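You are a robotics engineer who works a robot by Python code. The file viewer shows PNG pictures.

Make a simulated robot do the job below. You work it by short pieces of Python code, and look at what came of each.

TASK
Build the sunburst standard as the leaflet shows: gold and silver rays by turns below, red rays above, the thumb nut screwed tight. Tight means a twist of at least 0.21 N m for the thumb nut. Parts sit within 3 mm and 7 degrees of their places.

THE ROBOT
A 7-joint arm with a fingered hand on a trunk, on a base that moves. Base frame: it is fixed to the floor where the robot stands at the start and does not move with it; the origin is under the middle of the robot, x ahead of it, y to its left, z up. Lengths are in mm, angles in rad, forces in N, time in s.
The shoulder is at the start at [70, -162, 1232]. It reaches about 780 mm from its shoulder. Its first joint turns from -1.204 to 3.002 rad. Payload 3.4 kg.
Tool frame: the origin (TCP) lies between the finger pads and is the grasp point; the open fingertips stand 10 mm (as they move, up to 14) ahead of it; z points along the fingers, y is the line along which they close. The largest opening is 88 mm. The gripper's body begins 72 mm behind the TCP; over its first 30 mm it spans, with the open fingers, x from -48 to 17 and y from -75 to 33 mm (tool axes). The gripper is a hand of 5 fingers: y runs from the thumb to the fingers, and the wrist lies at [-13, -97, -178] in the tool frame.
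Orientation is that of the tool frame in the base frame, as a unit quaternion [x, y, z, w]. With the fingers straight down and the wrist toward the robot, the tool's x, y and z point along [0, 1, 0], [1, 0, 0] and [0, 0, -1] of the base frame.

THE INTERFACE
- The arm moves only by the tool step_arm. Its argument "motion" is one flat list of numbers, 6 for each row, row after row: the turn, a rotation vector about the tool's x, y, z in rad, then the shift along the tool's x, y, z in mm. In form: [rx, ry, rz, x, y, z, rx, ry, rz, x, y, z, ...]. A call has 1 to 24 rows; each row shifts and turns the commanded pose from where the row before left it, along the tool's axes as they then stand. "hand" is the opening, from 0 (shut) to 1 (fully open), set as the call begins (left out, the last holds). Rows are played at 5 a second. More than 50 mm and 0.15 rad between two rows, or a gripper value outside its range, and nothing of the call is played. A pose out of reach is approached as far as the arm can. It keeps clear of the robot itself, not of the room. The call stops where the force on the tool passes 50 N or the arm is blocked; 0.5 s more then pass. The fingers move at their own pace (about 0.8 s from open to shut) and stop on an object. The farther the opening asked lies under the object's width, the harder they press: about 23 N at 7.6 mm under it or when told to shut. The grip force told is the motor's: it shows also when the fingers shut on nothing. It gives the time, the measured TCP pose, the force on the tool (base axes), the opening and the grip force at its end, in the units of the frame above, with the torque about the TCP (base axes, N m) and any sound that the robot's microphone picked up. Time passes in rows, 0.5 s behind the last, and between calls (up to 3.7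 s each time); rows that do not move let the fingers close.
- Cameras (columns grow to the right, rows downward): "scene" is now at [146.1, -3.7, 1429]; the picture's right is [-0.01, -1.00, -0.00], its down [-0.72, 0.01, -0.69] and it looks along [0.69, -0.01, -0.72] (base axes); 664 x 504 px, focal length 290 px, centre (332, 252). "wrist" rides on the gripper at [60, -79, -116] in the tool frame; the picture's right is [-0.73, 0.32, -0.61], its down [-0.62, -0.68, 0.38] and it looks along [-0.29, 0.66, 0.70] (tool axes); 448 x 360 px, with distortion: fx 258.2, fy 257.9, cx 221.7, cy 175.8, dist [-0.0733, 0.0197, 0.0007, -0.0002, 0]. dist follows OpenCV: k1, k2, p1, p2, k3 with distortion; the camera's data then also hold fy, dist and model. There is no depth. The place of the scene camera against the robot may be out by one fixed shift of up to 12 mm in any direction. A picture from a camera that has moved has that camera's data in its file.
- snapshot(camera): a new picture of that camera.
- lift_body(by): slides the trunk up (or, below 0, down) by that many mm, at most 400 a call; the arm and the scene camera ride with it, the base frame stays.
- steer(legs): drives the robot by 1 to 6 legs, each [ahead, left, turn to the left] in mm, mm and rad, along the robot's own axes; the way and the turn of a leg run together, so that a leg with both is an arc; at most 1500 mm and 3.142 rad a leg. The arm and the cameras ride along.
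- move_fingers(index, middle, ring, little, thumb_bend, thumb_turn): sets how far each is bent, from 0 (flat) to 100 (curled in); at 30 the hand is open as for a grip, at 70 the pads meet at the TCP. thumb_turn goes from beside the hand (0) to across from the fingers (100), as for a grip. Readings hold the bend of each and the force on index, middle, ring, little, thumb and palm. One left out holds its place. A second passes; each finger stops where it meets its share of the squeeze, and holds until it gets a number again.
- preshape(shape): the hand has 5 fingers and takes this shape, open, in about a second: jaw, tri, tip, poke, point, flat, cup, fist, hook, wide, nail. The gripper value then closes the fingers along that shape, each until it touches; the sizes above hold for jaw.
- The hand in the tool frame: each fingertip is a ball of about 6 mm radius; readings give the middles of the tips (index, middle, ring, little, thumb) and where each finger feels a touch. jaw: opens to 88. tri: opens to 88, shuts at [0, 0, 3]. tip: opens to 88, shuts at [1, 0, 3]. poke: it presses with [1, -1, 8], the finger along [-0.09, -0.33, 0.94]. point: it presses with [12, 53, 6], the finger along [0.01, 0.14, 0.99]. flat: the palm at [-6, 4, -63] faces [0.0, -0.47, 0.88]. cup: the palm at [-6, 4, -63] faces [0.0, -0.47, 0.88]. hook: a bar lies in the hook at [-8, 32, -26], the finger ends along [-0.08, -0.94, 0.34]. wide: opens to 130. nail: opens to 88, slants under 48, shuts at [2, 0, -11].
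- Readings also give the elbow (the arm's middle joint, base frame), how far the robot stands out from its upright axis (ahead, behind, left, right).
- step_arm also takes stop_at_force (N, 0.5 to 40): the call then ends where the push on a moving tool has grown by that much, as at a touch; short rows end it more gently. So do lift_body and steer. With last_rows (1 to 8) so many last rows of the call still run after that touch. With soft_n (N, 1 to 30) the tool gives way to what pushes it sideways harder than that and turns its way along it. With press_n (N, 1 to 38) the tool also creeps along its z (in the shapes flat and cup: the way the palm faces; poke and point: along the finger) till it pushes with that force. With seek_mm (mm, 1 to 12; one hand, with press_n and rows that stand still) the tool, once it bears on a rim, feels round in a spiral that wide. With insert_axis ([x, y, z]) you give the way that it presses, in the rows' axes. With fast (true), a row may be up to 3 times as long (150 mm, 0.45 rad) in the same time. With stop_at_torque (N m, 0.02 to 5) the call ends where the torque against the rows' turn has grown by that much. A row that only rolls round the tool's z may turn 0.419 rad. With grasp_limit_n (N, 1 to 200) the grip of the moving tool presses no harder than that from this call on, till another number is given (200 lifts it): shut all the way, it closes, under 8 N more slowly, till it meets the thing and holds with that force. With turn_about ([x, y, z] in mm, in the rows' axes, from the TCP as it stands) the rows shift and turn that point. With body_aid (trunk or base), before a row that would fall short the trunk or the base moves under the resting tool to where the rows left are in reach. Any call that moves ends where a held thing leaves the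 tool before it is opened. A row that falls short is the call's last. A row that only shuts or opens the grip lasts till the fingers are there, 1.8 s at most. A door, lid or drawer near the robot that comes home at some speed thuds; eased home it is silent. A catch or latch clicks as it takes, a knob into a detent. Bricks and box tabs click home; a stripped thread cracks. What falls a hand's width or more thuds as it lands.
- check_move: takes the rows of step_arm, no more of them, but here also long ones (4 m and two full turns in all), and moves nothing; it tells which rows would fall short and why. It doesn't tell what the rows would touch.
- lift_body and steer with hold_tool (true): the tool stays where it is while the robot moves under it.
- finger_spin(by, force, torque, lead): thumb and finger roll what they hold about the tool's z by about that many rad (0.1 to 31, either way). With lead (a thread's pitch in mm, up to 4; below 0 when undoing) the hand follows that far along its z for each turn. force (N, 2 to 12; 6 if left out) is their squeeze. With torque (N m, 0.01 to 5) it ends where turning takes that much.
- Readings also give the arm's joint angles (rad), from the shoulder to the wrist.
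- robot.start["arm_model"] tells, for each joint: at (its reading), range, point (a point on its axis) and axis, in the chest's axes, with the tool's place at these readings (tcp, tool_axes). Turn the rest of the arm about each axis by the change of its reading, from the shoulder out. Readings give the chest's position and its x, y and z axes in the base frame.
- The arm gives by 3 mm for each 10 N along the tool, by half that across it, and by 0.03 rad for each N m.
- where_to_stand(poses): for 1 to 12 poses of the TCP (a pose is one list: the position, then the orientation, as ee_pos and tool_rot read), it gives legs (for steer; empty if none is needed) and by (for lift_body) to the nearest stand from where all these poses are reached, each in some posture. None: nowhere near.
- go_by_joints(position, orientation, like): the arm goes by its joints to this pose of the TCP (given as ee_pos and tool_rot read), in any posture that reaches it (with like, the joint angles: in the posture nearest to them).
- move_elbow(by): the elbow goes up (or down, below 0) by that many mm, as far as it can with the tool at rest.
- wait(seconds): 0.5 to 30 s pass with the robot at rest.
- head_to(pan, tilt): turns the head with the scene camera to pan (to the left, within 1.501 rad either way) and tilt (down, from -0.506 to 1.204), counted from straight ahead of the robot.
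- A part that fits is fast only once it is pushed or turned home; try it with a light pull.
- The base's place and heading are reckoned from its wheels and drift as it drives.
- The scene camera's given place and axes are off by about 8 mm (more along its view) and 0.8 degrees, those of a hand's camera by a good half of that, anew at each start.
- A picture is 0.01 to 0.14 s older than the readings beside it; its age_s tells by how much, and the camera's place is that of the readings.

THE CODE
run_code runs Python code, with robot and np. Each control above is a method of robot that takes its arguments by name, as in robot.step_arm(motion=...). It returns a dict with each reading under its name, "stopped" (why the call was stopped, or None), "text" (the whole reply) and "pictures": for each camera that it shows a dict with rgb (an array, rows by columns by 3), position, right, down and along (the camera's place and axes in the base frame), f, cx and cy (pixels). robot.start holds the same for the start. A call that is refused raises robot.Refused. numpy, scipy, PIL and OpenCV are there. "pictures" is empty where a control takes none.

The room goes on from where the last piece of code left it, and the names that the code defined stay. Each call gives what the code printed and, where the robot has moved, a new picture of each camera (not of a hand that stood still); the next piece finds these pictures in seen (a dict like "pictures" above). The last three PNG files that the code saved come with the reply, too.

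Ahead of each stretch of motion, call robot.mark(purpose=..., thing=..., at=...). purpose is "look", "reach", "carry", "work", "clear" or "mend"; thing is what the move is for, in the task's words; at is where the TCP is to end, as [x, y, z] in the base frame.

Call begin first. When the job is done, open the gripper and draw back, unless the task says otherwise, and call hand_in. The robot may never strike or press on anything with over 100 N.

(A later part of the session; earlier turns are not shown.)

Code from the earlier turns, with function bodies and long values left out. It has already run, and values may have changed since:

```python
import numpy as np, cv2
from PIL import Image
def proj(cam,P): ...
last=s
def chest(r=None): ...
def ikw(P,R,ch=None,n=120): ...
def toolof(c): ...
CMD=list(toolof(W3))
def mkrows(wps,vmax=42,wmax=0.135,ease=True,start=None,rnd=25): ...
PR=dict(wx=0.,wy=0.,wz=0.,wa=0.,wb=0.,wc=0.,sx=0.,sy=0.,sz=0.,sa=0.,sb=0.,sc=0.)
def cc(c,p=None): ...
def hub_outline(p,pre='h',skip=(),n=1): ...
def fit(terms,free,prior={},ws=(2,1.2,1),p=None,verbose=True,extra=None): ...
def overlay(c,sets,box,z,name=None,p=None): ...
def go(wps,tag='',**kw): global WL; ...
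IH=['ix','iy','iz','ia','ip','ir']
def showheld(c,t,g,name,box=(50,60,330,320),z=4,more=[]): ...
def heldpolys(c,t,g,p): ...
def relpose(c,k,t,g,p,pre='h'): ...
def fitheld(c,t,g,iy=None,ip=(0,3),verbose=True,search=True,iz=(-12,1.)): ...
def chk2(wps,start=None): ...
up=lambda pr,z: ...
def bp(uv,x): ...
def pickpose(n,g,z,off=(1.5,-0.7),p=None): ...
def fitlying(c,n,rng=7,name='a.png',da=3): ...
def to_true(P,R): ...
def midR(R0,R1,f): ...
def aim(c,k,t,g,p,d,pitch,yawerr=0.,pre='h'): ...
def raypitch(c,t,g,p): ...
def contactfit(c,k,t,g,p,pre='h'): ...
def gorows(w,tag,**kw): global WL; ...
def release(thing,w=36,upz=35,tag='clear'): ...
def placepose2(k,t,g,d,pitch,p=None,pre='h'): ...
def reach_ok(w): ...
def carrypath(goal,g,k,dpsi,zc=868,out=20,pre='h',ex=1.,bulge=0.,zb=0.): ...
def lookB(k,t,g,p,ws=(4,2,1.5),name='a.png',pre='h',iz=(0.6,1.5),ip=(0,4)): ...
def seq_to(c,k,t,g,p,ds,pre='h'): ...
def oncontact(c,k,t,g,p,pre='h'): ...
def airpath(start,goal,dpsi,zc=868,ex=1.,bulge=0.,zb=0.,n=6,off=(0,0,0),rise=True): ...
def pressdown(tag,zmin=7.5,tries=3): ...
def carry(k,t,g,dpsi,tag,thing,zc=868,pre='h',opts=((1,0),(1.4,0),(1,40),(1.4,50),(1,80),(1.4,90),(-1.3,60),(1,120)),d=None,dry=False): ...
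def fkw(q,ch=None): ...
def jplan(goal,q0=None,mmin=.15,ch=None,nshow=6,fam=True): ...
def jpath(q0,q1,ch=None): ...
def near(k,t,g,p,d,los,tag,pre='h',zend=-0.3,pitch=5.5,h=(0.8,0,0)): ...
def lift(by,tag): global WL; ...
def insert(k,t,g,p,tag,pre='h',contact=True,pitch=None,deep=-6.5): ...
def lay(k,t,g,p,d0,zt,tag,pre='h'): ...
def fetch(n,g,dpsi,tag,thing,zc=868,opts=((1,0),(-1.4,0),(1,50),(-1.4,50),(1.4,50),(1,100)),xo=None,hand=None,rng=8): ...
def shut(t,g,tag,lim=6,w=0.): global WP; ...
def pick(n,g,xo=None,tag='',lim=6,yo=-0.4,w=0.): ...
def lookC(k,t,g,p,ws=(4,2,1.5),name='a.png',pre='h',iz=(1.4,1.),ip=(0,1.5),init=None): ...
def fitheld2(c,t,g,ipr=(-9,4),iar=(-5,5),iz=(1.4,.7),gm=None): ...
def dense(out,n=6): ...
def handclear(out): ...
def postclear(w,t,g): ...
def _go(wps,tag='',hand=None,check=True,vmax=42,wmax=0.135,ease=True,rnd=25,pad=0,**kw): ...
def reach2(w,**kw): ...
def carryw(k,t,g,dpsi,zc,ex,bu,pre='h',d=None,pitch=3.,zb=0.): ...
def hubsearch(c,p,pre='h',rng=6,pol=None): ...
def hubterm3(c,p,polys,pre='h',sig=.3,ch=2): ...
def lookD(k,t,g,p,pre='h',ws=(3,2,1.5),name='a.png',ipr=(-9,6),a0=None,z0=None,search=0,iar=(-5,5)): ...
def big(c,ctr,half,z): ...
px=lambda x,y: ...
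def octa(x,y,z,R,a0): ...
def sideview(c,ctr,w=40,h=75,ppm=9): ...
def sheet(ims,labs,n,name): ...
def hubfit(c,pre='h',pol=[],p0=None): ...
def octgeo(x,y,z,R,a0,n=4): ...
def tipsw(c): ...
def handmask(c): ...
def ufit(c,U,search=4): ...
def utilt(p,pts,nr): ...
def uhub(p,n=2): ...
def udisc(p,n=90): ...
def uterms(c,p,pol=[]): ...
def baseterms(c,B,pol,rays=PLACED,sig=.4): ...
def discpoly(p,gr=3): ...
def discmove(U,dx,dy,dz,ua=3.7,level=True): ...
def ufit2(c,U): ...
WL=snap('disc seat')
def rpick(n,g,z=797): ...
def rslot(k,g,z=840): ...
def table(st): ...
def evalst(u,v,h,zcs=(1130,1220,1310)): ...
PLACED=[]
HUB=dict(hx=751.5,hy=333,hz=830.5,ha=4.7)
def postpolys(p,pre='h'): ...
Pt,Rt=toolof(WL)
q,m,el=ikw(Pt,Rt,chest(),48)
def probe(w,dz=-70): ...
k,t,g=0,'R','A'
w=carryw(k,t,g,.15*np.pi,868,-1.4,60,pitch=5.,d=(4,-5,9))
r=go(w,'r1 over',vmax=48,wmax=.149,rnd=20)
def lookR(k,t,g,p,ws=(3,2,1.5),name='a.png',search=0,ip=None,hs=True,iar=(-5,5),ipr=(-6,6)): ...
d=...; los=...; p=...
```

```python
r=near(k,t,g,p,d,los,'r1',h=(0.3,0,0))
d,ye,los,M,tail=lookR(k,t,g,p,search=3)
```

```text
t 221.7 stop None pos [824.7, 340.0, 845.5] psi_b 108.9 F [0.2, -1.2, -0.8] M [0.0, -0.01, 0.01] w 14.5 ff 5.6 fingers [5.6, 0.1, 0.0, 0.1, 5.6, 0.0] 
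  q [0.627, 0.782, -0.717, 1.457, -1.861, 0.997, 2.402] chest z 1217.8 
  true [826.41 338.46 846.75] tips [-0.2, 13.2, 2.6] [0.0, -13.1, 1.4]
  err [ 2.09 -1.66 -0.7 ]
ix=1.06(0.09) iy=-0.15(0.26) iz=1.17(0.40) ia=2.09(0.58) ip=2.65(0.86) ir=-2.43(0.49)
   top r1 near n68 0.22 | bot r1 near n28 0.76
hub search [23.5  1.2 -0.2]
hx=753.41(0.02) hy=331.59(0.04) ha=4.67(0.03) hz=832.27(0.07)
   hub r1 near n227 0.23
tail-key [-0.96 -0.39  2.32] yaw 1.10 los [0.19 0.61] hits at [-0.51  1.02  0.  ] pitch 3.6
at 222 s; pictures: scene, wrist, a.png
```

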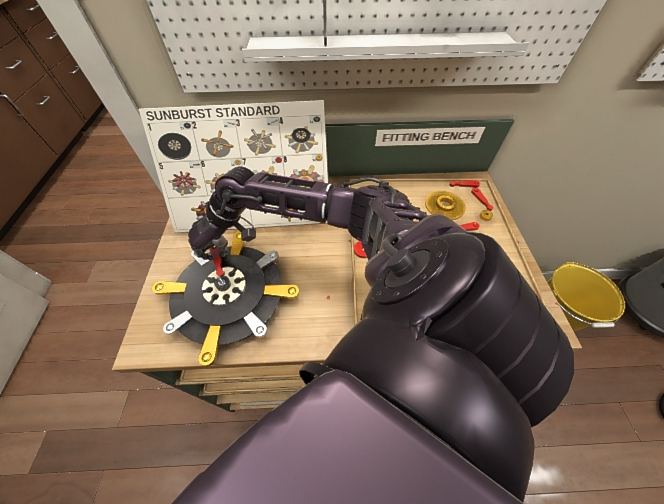

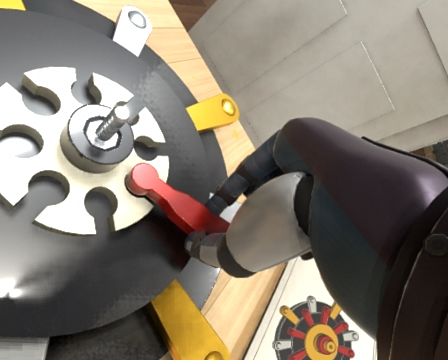

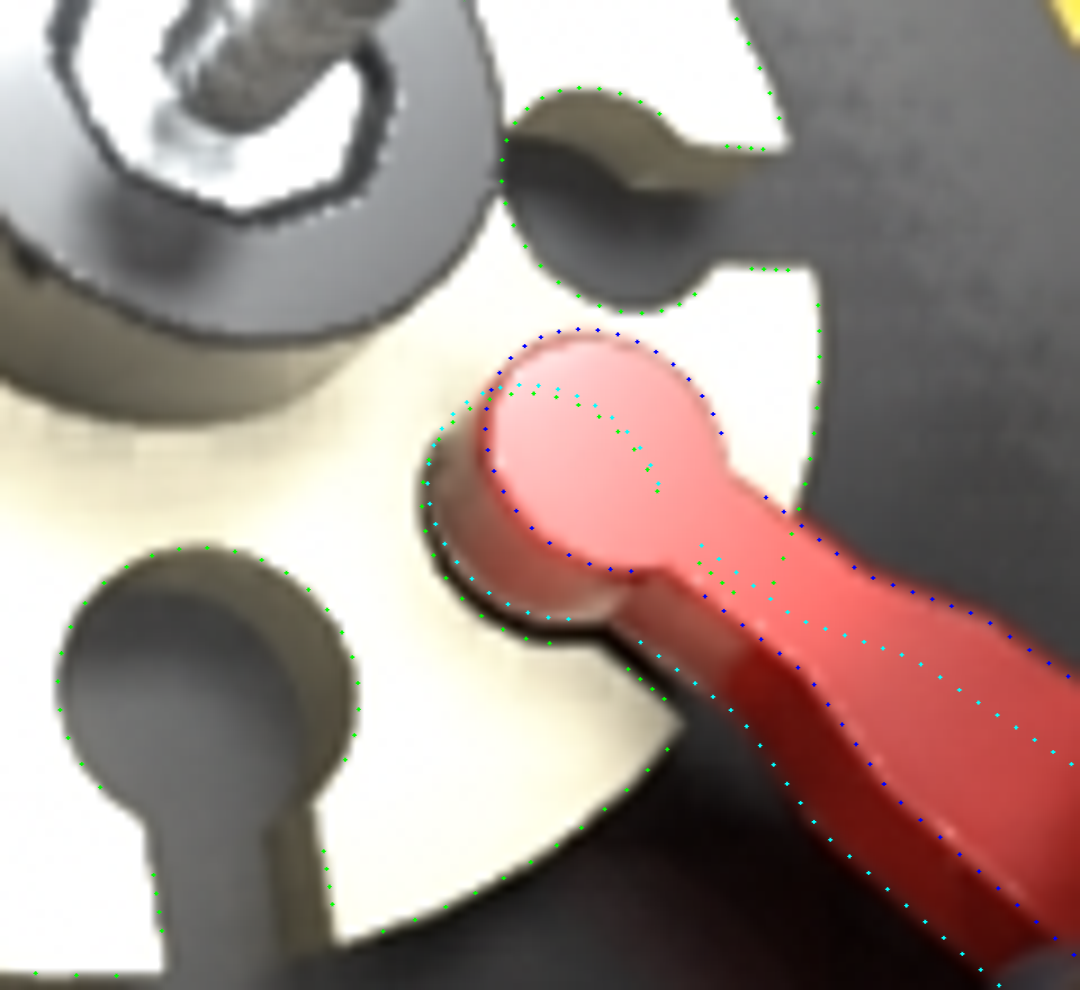

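```python
ds=[[-.25,-.5,1.3,4],[-.2,-.55,0,4],[-.2,-.55,-1.8,4],[-.2,-.5,-4,3.5],[-.2,-.5,-5.8,3]]
r=gorows(seq_to(WL,k,t,g,p,ds),'r1 in')
d,ye,los,M,tail=lookR(k,t,g,p,search=3,ip=(0,3))
```

```text
t 222.9 stop None pos [827.3, 337.3, 837.8] psi_b 108.0 F [-1.4, 0.8, 0.0] M [0.02, 0.0, -0.01] w 14.5 ff 5.6 fingers [5.6, 0.0, 0.0, 0.0, 5.8, 0.0] 
  q [0.62, 0.771, -0.716, 1.431, -1.859, 0.981, 2.395] chest z 1217.8 
  true [827.92 338.22 838.39] tips [-0.2, 13.2, 2.6] [0.0, -13.1, 1.4]
  err [ 2.63 -1.03 -0.48]
ix=0.83(0.18) iy=0.10(0.26) iz=1.16(0.40) ia=1.32(0.64) ip=9.67(0.92) ir=-0.80(0.52)
   top r1 in n66 0.22 | bot r1 in n20 1.09
hub search [23.2 -0.2  0.5]
hx=752.94(0.02) hy=332.32(0.04) ha=4.70(0.03) hz=831.46(0.06)
   hub r1 in n225 0.22
tail-key [0.08 0.23 0.42] yaw -0.63 los [0.19 0.64] hits at [0.16 0.5  0.  ] pitch -3.9
at 223 s; pictures: scene, wrist, a.png
```

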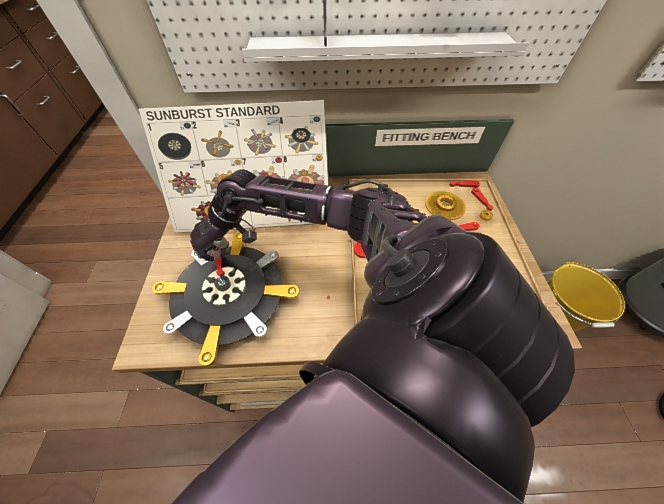

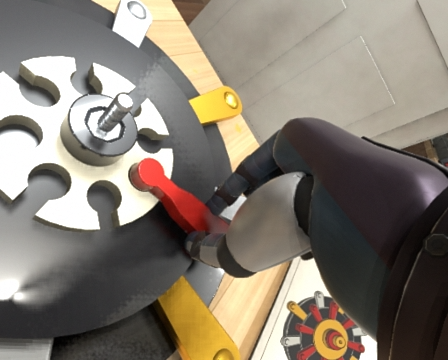

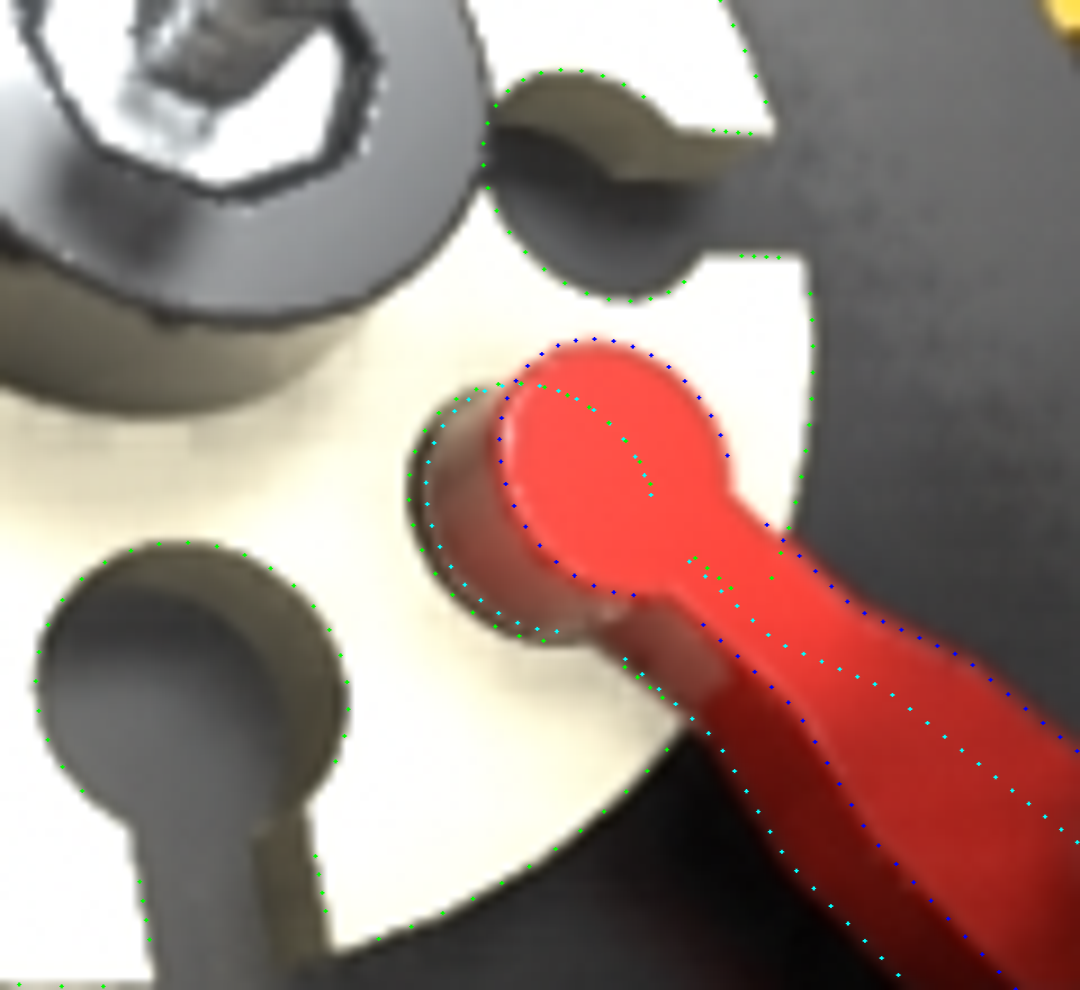

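```python
ds=[[-.5,0,.1,-2.8],[-.8,-.15,-1,-1],[-.8,-.2,-3,.5],[-.7,-.15,-5.3,1.5],[-.6,-.1,-7,1.5]]
r=gorows(seq_to(WL,k,t,g,p,ds),'r1 in2')
d,ye,los,M,tail=lookR(k,t,g,p,search=3,ip=(9,4),hs=False)
```

```text
t 224.3 stop None pos [826.0, 339.1, 833.8] psi_b 108.2 F [0.3, -0.5, -0.4] M [0.03, -0.02, 0.0] w 14.5 ff 6.2 fingers [5.7, 0.1, 0.0, 0.0, 5.7, 0.0] 
  q [0.576, 0.791, -0.723, 1.504, -1.96, 0.909, 2.431] chest z 1217.8 
  true [827.8  338.19 833.21] tips [-0.2, 13.2, 2.6] [0.0, -13.1, 1.4]
  err [ 4.   -1.09 -2.34]
ix=1.79(0.22) iy=-0.06(0.26) iz=0.57(0.40) ia=4.76(0.65) ip=13.68(0.84) ir=1.00(0.60)
   top r1 in2 n65 0.41 | bot r1 in2 n13 0.28
hub search [22.   1.2 -0.9]
hx=754.11(0.02) hy=332.21(0.03) ha=5.78(0.03) hz=830.02(0.05)
   hub r1 in2 n222 0.22
tail-key [-1.98 -2.93 -4.08] yaw 2.03 los [0.3  0.65] hits at [-3.2  -5.59  0.  ] pitch -2.4
at 224 s; pictures: scene, wrist, a.png
```

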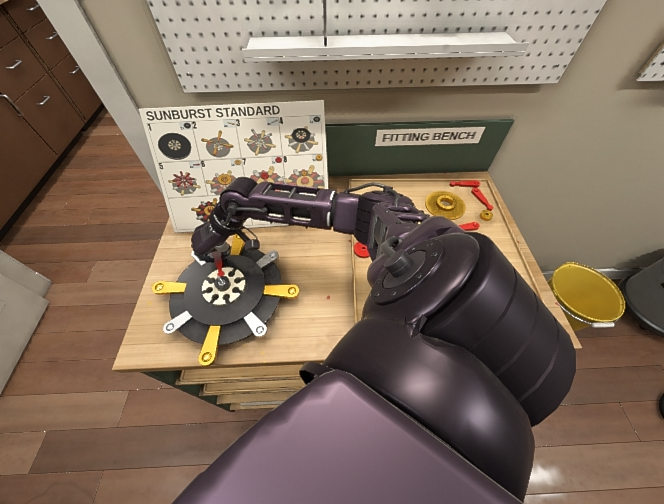

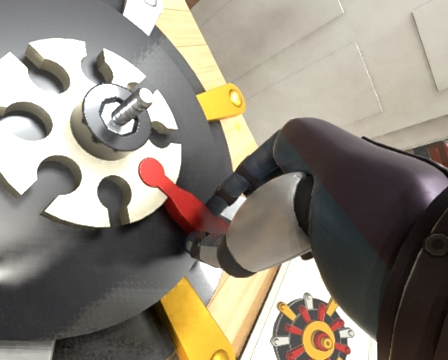

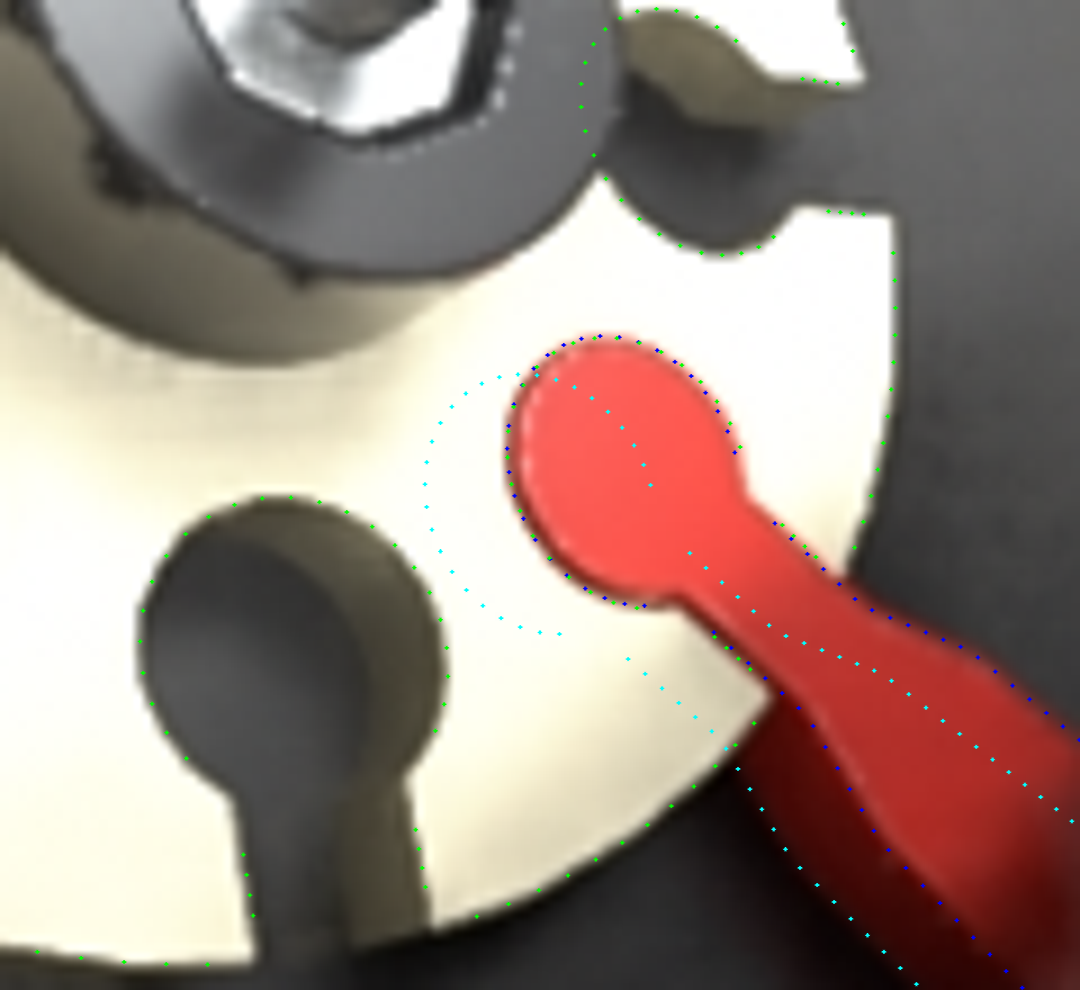

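```python
r=release('red ray',w=28,upz=36,tag='r1 clear');PLACED.append((0,'R'))
def hubnow():
    p=dict(PR);pol=postpolys(p);hubsearch(WL,p,'h',4,pol);fit([hubterm3(WL,p,postpolys(p),'h',ch=1)],['hx','hy','ha','hz'],{'hz':(830.5,2)},p=p,ws=(3,2,1.2));HUB['ha']=p['ha'];PR.update(HUB);return p
hubnow();Image.fromarray(overlay(WL,[],(0,60,320,360),3)).save('b.png')
def plan_fetch(n,g,dpsi,opts,zc=868,zb=0,xo=None,hmin=24):
    CMD[:]=toolof(WL);xo=(-1. if g=='B' else 1.) if xo is None else xo;a=pickpose(n,g,821,(xo,-.4))
    for ex,bu in opts:
        w=airpath(CMD,a,dpsi,zc=zc,ex=ex,bulge=bu,zb=zb);rows,out=mkrows(w,48,.149);cl=handclear(out);nn,ok=reach2(w+[up(a,-25)]);print(ex,bu,nn,cl,ok[:130])
        if ok.startswith('every') and cl>=hmin:return w
def do_fetch(w,n,tag,thing='red ray',hand=None):
    robot.mark(purpose='reach',thing=thing,at=[float(x) for x in w[-1][0]-[0,0,25]])
    r=go(w,tag+' hover',vmax=48,wmax=.149,hand=hand)
    if r and not r['stopped']:fitlying(WL,n,rng=9,da=4)
    return r
w=plan_fetch('R2','A',0,((1,40),(1.4,40),(1.4,70),(1,80),(1,0)))
if w:r=do_fetch(w,'R2','r2')
```

```text
t 226.6 stop None pos [824.7, 338.3, 869.8] psi_b 108.2 F [-0.3, -0.2, -0.6] M [-0.01, -0.03, -0.04] w 27.4 ff 0.0 fingers [0.1, 0.1, 0.0, 0.1, 0.0, 0.1] 
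  q [0.691, 0.78, -0.696, 1.417, -1.758, 1.114, 2.414] chest z 1217.8 
  true [827.06 337.38 871.52] tips [-0.3, 20.3, 4.0] [-0.8, -20.7, 2.8]
  err [ 3.27 -1.9  -0.04]
hub search [22.1  2.3 -0.5]
hx=753.57(0.02) hy=332.03(0.04) ha=5.66(0.03) hz=831.97(0.09)
   hub r1 clear n271 0.26
1 40 14 61 every row is in reach
t 230.4 stop None pos [586.1, -112.0, 822.9] psi_b 109.6 F [-0.4, -0.3, 0.3] M [0.03, -0.03, -0.03] w 27.4 ff 0.1 fingers [0.1, 0.0, 0.0, 0.0, 0.0, 0.0] 
  q [0.623, 1.861, -2.128, 1.721, 0.265, 0.688, 0.176] chest z 1215.1 
  true [ 588.15 -112.85  822.51] err [ 2.52 -0.4   1.51] rot mrad [-8.24  0.06  4.56] tips [-0.3, 20.3, 4.0] [-0.8, -20.7, 2.8]
R2x=542.42(0.09) R2y=-115.84(0.06) R2a=3.66(0.10)
   R2 r2 hover n90 0.20 | R2b r2 hover n38 0.50
moved by 0.7 0.1 -0.3
at 230 s; pictures: scene, wrist, b.png, a.png
```

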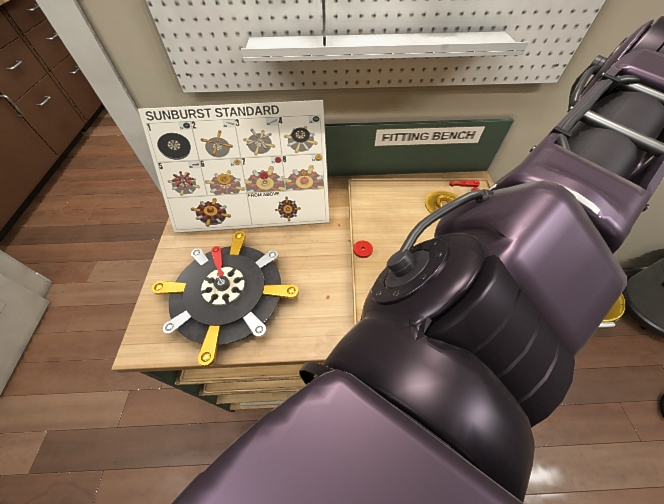

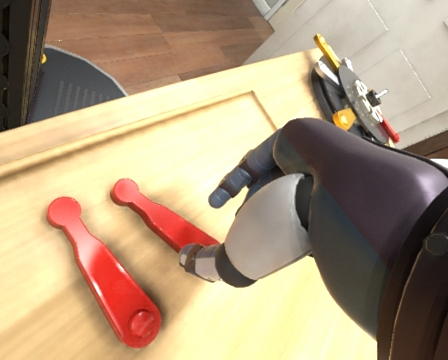

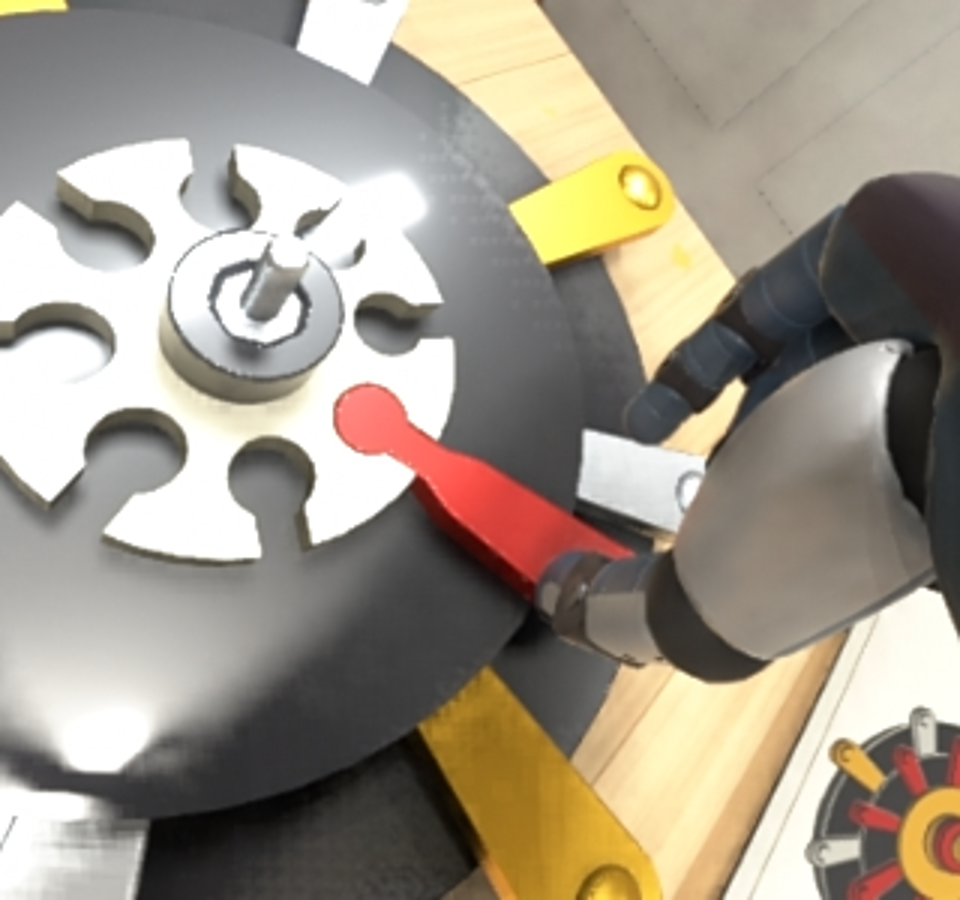

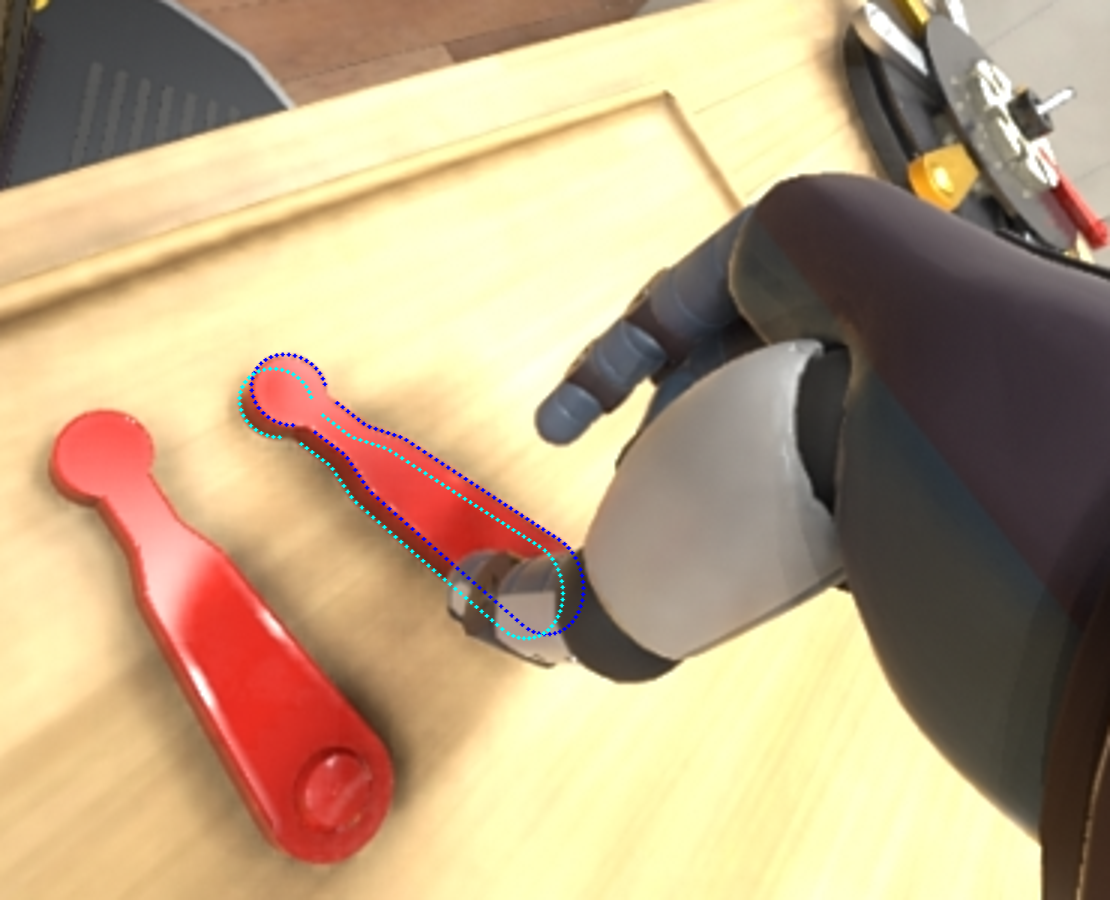

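```python
fitlying(WL,'R3',rng=9,da=4,name=None)
r=pick('R2','A',tag='r2')
def plan_carry(k,g,dpsi,opts,zc=868,d=None,pitch=5.,cmin=26,pr=-25,zb=0):
    PR.update(HUB);d=d or ((4,-5,9) if g=='A' else (6,3,13))
    for ex,bu in opts:
        w=carryw(k,'R',g,dpsi,zc,ex,bu,pitch=pitch,d=d,zb=zb);n,cl=postclear(w,'R',g);g_=w[-1]
        ok=reach2(w+[(g_[0]+[0,0,pr],g_[1])])[1] if n<=22 else reach2(w)[1]
        if ok.startswith('every') and n>22:ok=reach_ok(w+[(g_[0]+[0,0,pr],g_[1])])
        print(ex,bu,n,cl,ok[:120])
        if ok.startswith('every') and cl>=cmin:return w
def do_carry(w,k,g,tag):
    global p
    robot.mark(purpose='carry',thing='red ray',at=[float(x) for x in w[-1][0]-[0,0,18]])
    r=go(w,tag+' over',vmax=48,wmax=.149,rnd=20)
    if r and not r['stopped']:
        p=dict(PR);return lookR(k,'R',g,p,search=6)
if r:
    fitheld(WL,'R','A',iz=(1.3,.5),ip=(0,.5))
    w=plan_carry(1,'A',.25*np.pi,((-1.4,60),(1,80),(-1.4,90),(1,110)))
```

```text
R3x=526.99(0.06) R3y=-148.25(0.05) R3a=-17.59(0.06)
   R3 r2 hover n122 0.70 | R3b r2 hover n46 0.73
moved by 4.1 -4.2 0.1
t 231.7 stop None pos [583.1, -111.4, 796.7] psi_b 109.0 F [0.2, -0.1, -0.6] M [0.0, 0.0, -0.01] w 27.4 ff 0.1 fingers [0.0, 0.0, 0.0, 0.0, 0.1, 0.0] 
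  q [0.686, 1.772, -2.246, 1.653, 0.387, 0.705, 0.072] chest z 1215.1 
  true [ 585.71 -111.7   797.33] tips [-0.3, 20.3, 4.0] [-0.8, -20.7, 2.8]
  err [1.92 0.53 2.13]
t 232.6 stop None pos [583.6, -111.4, 795.4] psi_b 109.0 F [-0.1, -0.1, 4.8] M [0.1, 0.02, 0.01] w 27.7 ff 0.0 fingers [4.2, 0.0, 0.0, 0.0, 0.5, 0.0] 
  q [0.688, 1.763, -2.255, 1.644, 0.396, 0.71, 0.066] chest z 1215.2 
  true [ 586.37 -112.87  797.45] tips [-0.3, 20.3, 4.0] [-0.8, -20.7, 2.8]
[[3.1, 22.1, 10.3], None, None, None, [2.5, -23.5, 10.4]] [-0.1, -0.23, 1.16]
t 234.0 stop None pos [583.1, -111.3, 795.7] psi_b 109.0 F [-1.0, 0.0, 2.3] M [0.0, 0.01, 0.03] w 12.2 ff 6.4 fingers [8.2, 0.0, 0.1, 0.1, 6.3, 0.1] 
  q [0.688, 1.765, -2.253, 1.646, 0.394, 0.709, 0.066] chest z 1215.1 
  true [ 585.82 -112.7   797.71] tips [0.8, 11.1, 3.8] [0.0, -14.8, 1.6]
[[1.4, 9.3, 5.4], None, None, None, [-0.5, -9.7, 1.8]] [64.0, 95.0, 97.0, 98.0, 63.0, 100.0]
ix=0.56(0.10) iy=-1.92(0.30) iz=1.20(0.50) ia=3.47(0.53) ip=4.11(0.87) ir=0.43(0.47)
   top r2 shut n66 0.20 | bot r2 shut n30 0.31
ix=0.48(0.08) iy=-2.12(0.23) iz=0.82(0.35) ia=1.57(0.28) ip=0.80(0.43) ir=0.35(0.47)
   top r2 shut n67 0.27 | bot r2 shut n30 0.45
-1.4 60 17 34 every row is in reach
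at 234 s; pictures: scene, wrist, a.png
```

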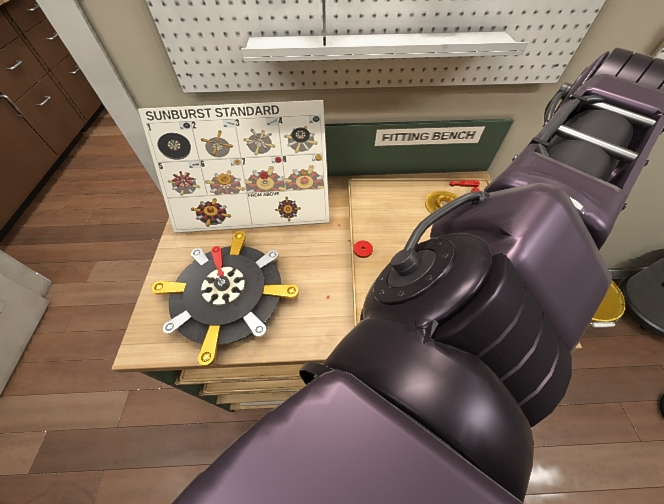

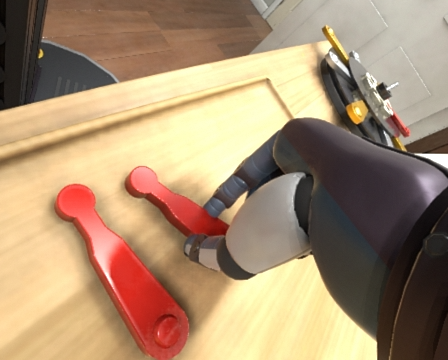

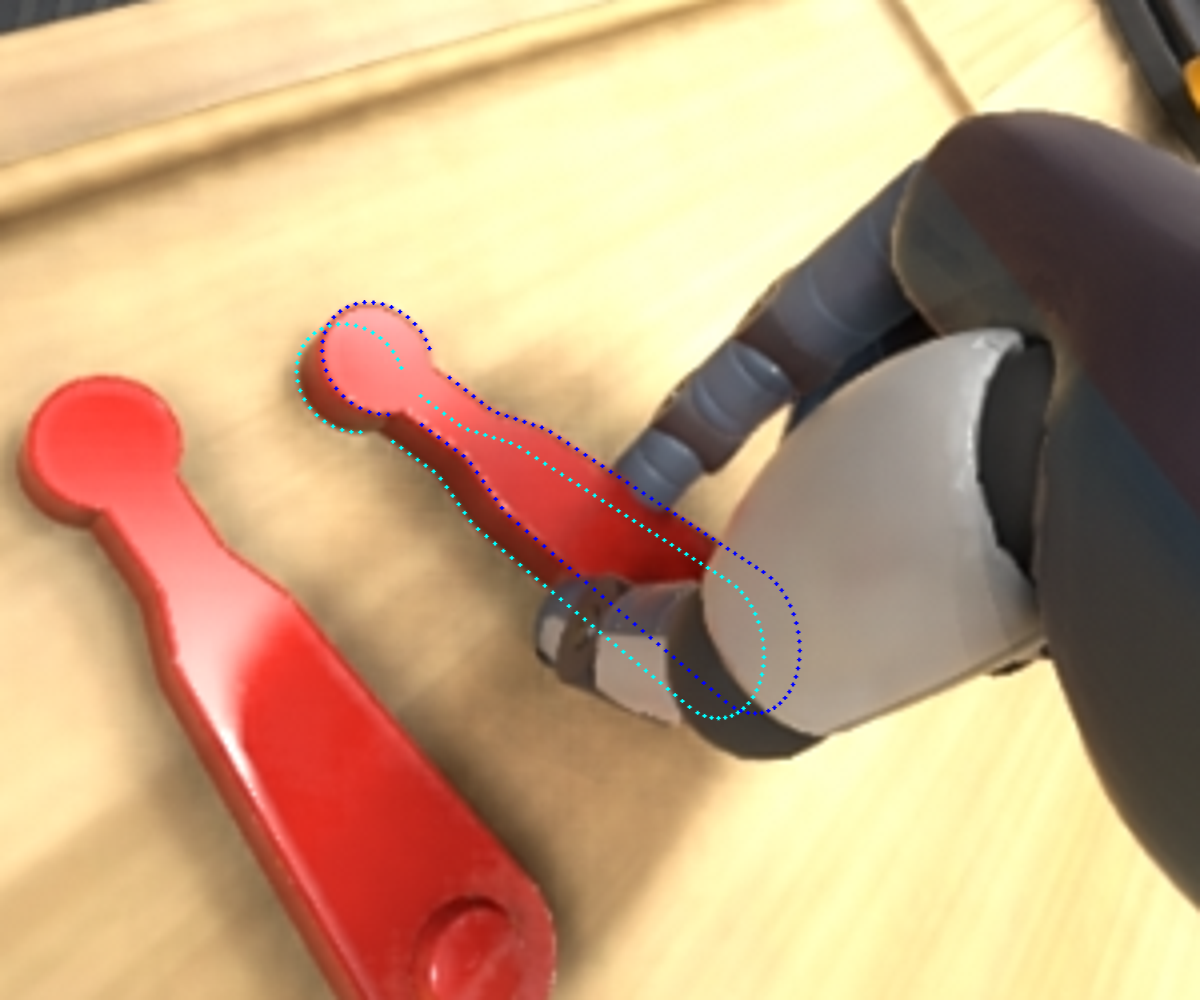

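```python
k,t,g=1,'R','A'
_lookR=lookR
def lookR(k,t,g,p,ip=None,**kw):return _lookR(k,t,g,p,ip=ip or (0,.3),**kw)
o=do_carry(w,k,g,'r2')
if o:d,ye,los,M,tail=o
```

```text
t 237.8 stop None pos [803.5, 393.6, 846.6] psi_b 154.1 F [0.6, -0.8, -0.4] M [-0.04, 0.02, 0.03] w 11.8 ff 6.2 fingers [5.7, 0.0, 0.1, 0.0, 5.6, 0.0] 
  q [1.112, 0.581, -1.351, 0.922, -1.169, 1.215, 1.442] chest z 1216.5 
  true [807.13 392.7  846.7 ] err [ 4.19  1.61 -5.59] rot mrad [ 2.11  5.96 -5.7 ] tips [0.8, 11.1, 3.8] [0.2, -13.2, 2.6]
ix=-2.54(0.09) iy=-1.62(0.26) iz=1.49(0.38) ia=-0.37(0.25) ip=0.26(0.29) ir=-3.35(0.53)
   top r2 over n59 0.30 | bot r2 over n28 0.41
hub search [23.6  3.1  1. ]
hx=754.53(0.04) hy=333.88(0.03) ha=5.66(0.03) hz=830.49(0.07)
   hub r2 over n246 0.26
tail-key [ 8.47 -3.79  2.76] yaw -2.31 los [0.22 0.61] hits at [ 9.08 -2.11  0.  ] pitch 5.4
at 238 s; pictures: scene, wrist, a.png
```

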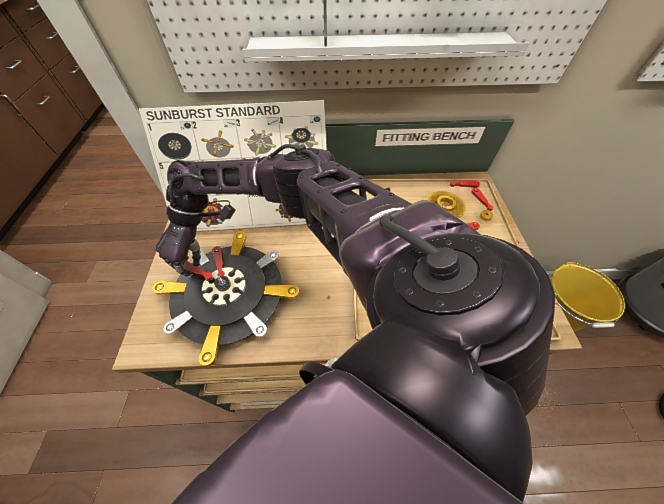

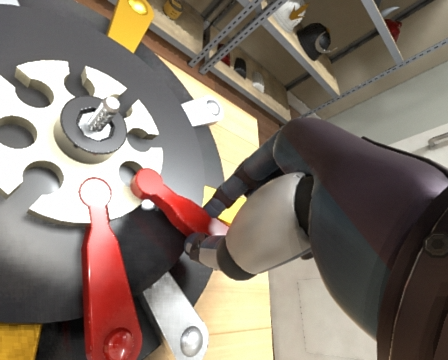

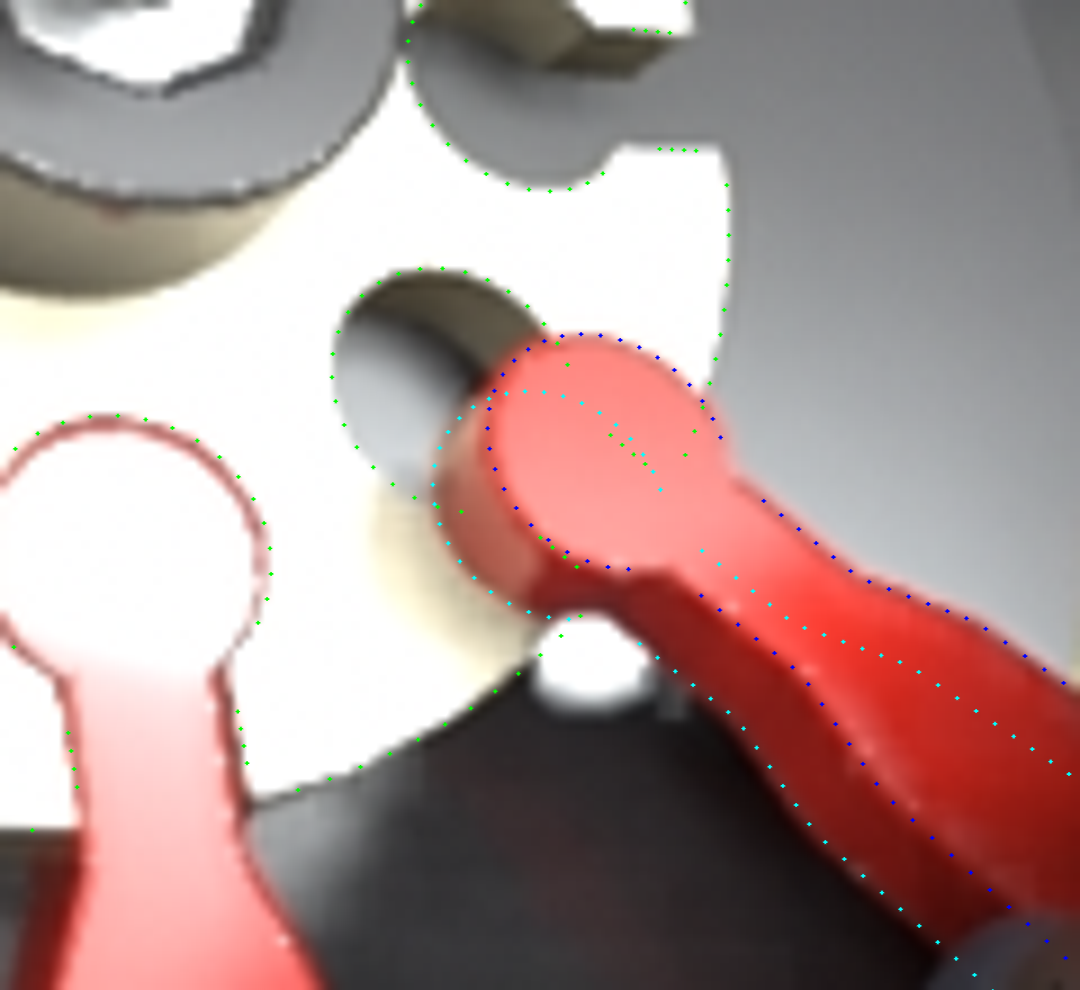

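```python
r=near(k,t,g,p,d,los,'r2',h=(0.,0,0),zend=0.3,pitch=4.5)
d,ye,los,M,tail=lookR(k,t,g,p,search=3,hs=False)
```

```text
t 239.8 stop None pos [793.4, 389.5, 845.3] psi_b 156.3 F [0.7, 0.7, -0.3] M [0.03, 0.03, -0.01] w 11.8 ff 6.7 fingers [5.7, 0.1, 0.1, 0.1, 5.7, 0.0] 
  q [1.108, 0.592, -1.363, 0.963, -1.175, 1.23, 1.447] chest z 1216.5 
  true [795.45 388.85 845.28] tips [0.8, 11.1, 3.8] [0.2, -13.2, 2.6]
  err [ 1.86  0.93 -3.92]
ix=-2.50(0.08) iy=-1.49(0.25) iz=1.42(0.38) ia=-0.18(0.23) ip=0.20(0.28) ir=-3.46(0.49)
   top r2 near n61 0.21 | bot r2 near n26 1.31
hub search [23.8 -1.6  0.5]
hx=753.65(0.03) hy=334.48(0.02) ha=5.75(0.03) hz=831.06(0.07)
   hub r2 near n247 0.24
tail-key [-2.05 -0.05  1.56] yaw 0.22 los [0.17 0.61] hits at [-1.77  0.9   0.  ] pitch 4.4
at 240 s; pictures: scene, wrist, a.png
```

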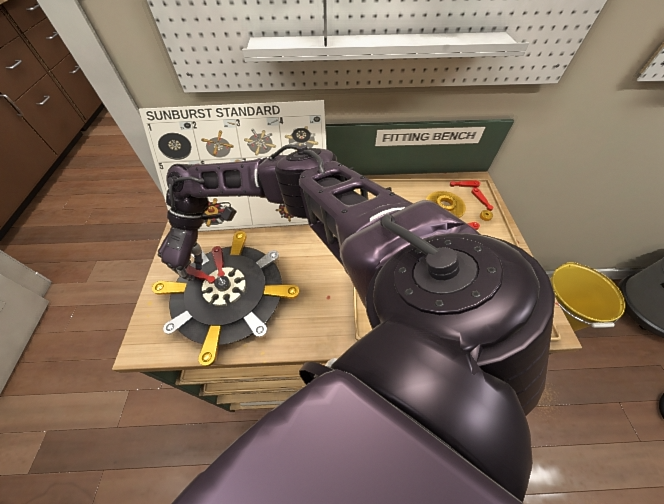

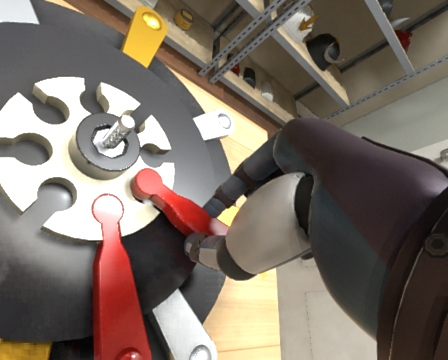

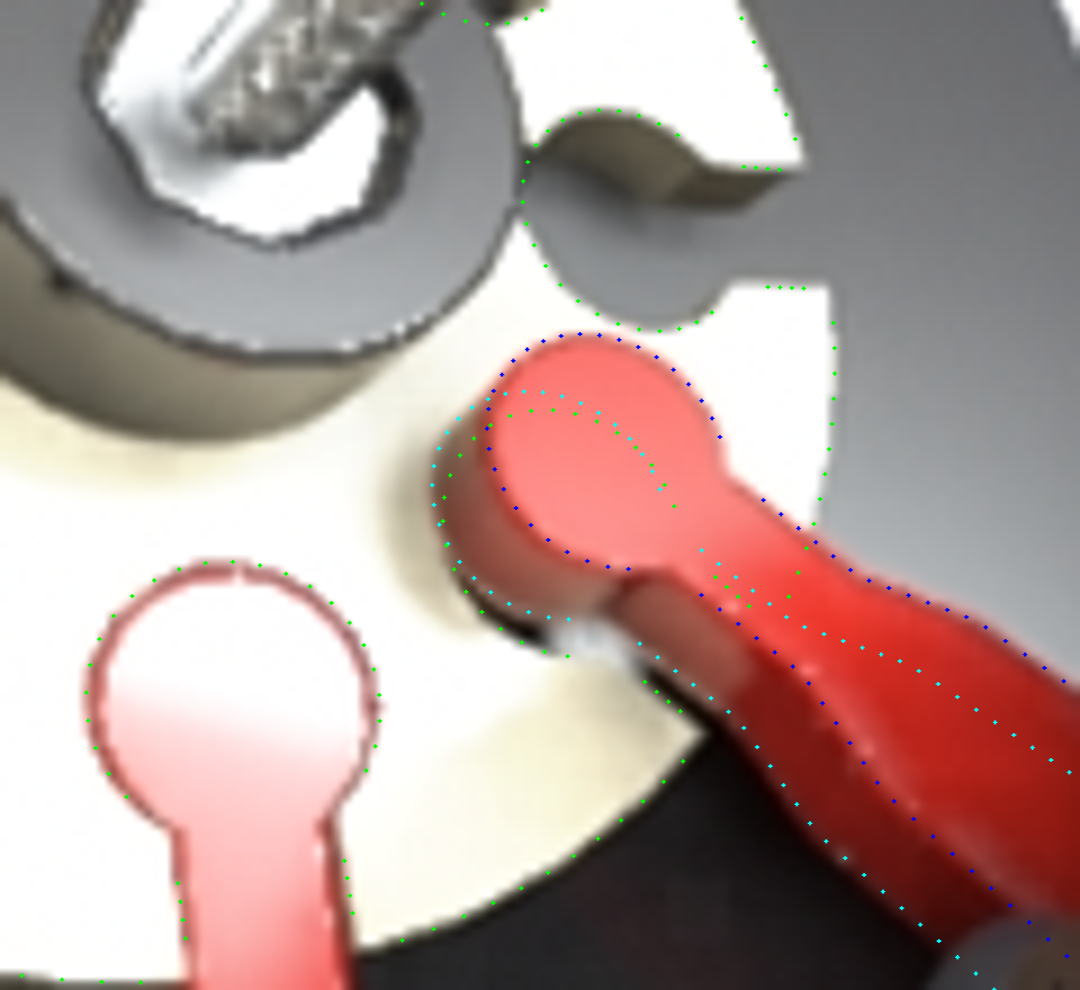

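```python
ds=[[-.9,-.1,1.4,4.5],[-.25,-.1,.8,4.5],[-.15,-.1,-.3,4.5],[-.15,-.1,-1.5,4.5]]
r=gorows(seq_to(WL,k,t,g,p,ds),'r2 in')
d,ye,los,M,tail=lookR(k,t,g,p,search=3,hs=False,ip=(0,1))
```

```text
t 240.8 stop None pos [795.0, 387.3, 843.3] psi_b 156.3 F [0.5, -0.1, -0.1] M [0.01, 0.0, -0.02] w 11.8 ff 6.1 fingers [5.8, 0.0, 0.0, 0.0, 5.6, 0.0] 
  q [1.107, 0.581, -1.361, 0.939, -1.173, 1.236, 1.431] chest z 1216.4 
  true [798.38 388.53 843.44] tips [0.8, 11.1, 3.8] [0.2, -13.2, 2.6]
  err [ 3.45 -0.72 -2.8 ]
ix=-2.55(0.08) iy=-1.44(0.26) iz=1.57(0.39) ia=0.02(0.42) ip=1.74(0.65) ir=-3.49(0.48)
   top r2 in n61 0.18 | bot r2 in n28 0.55
hub search [23.7  0.5 -0.9]
hx=754.66(0.03) hy=333.93(0.02) ha=5.74(0.03) hz=831.28(0.06)
   hub r2 in n250 0.24
tail-key [-0.88 -1.5   0.48] yaw 0.43 los [0.17 0.61] hits at [-0.8  -1.21  0.  ] pitch 2.8
at 241 s; pictures: scene, wrist, a.png
```

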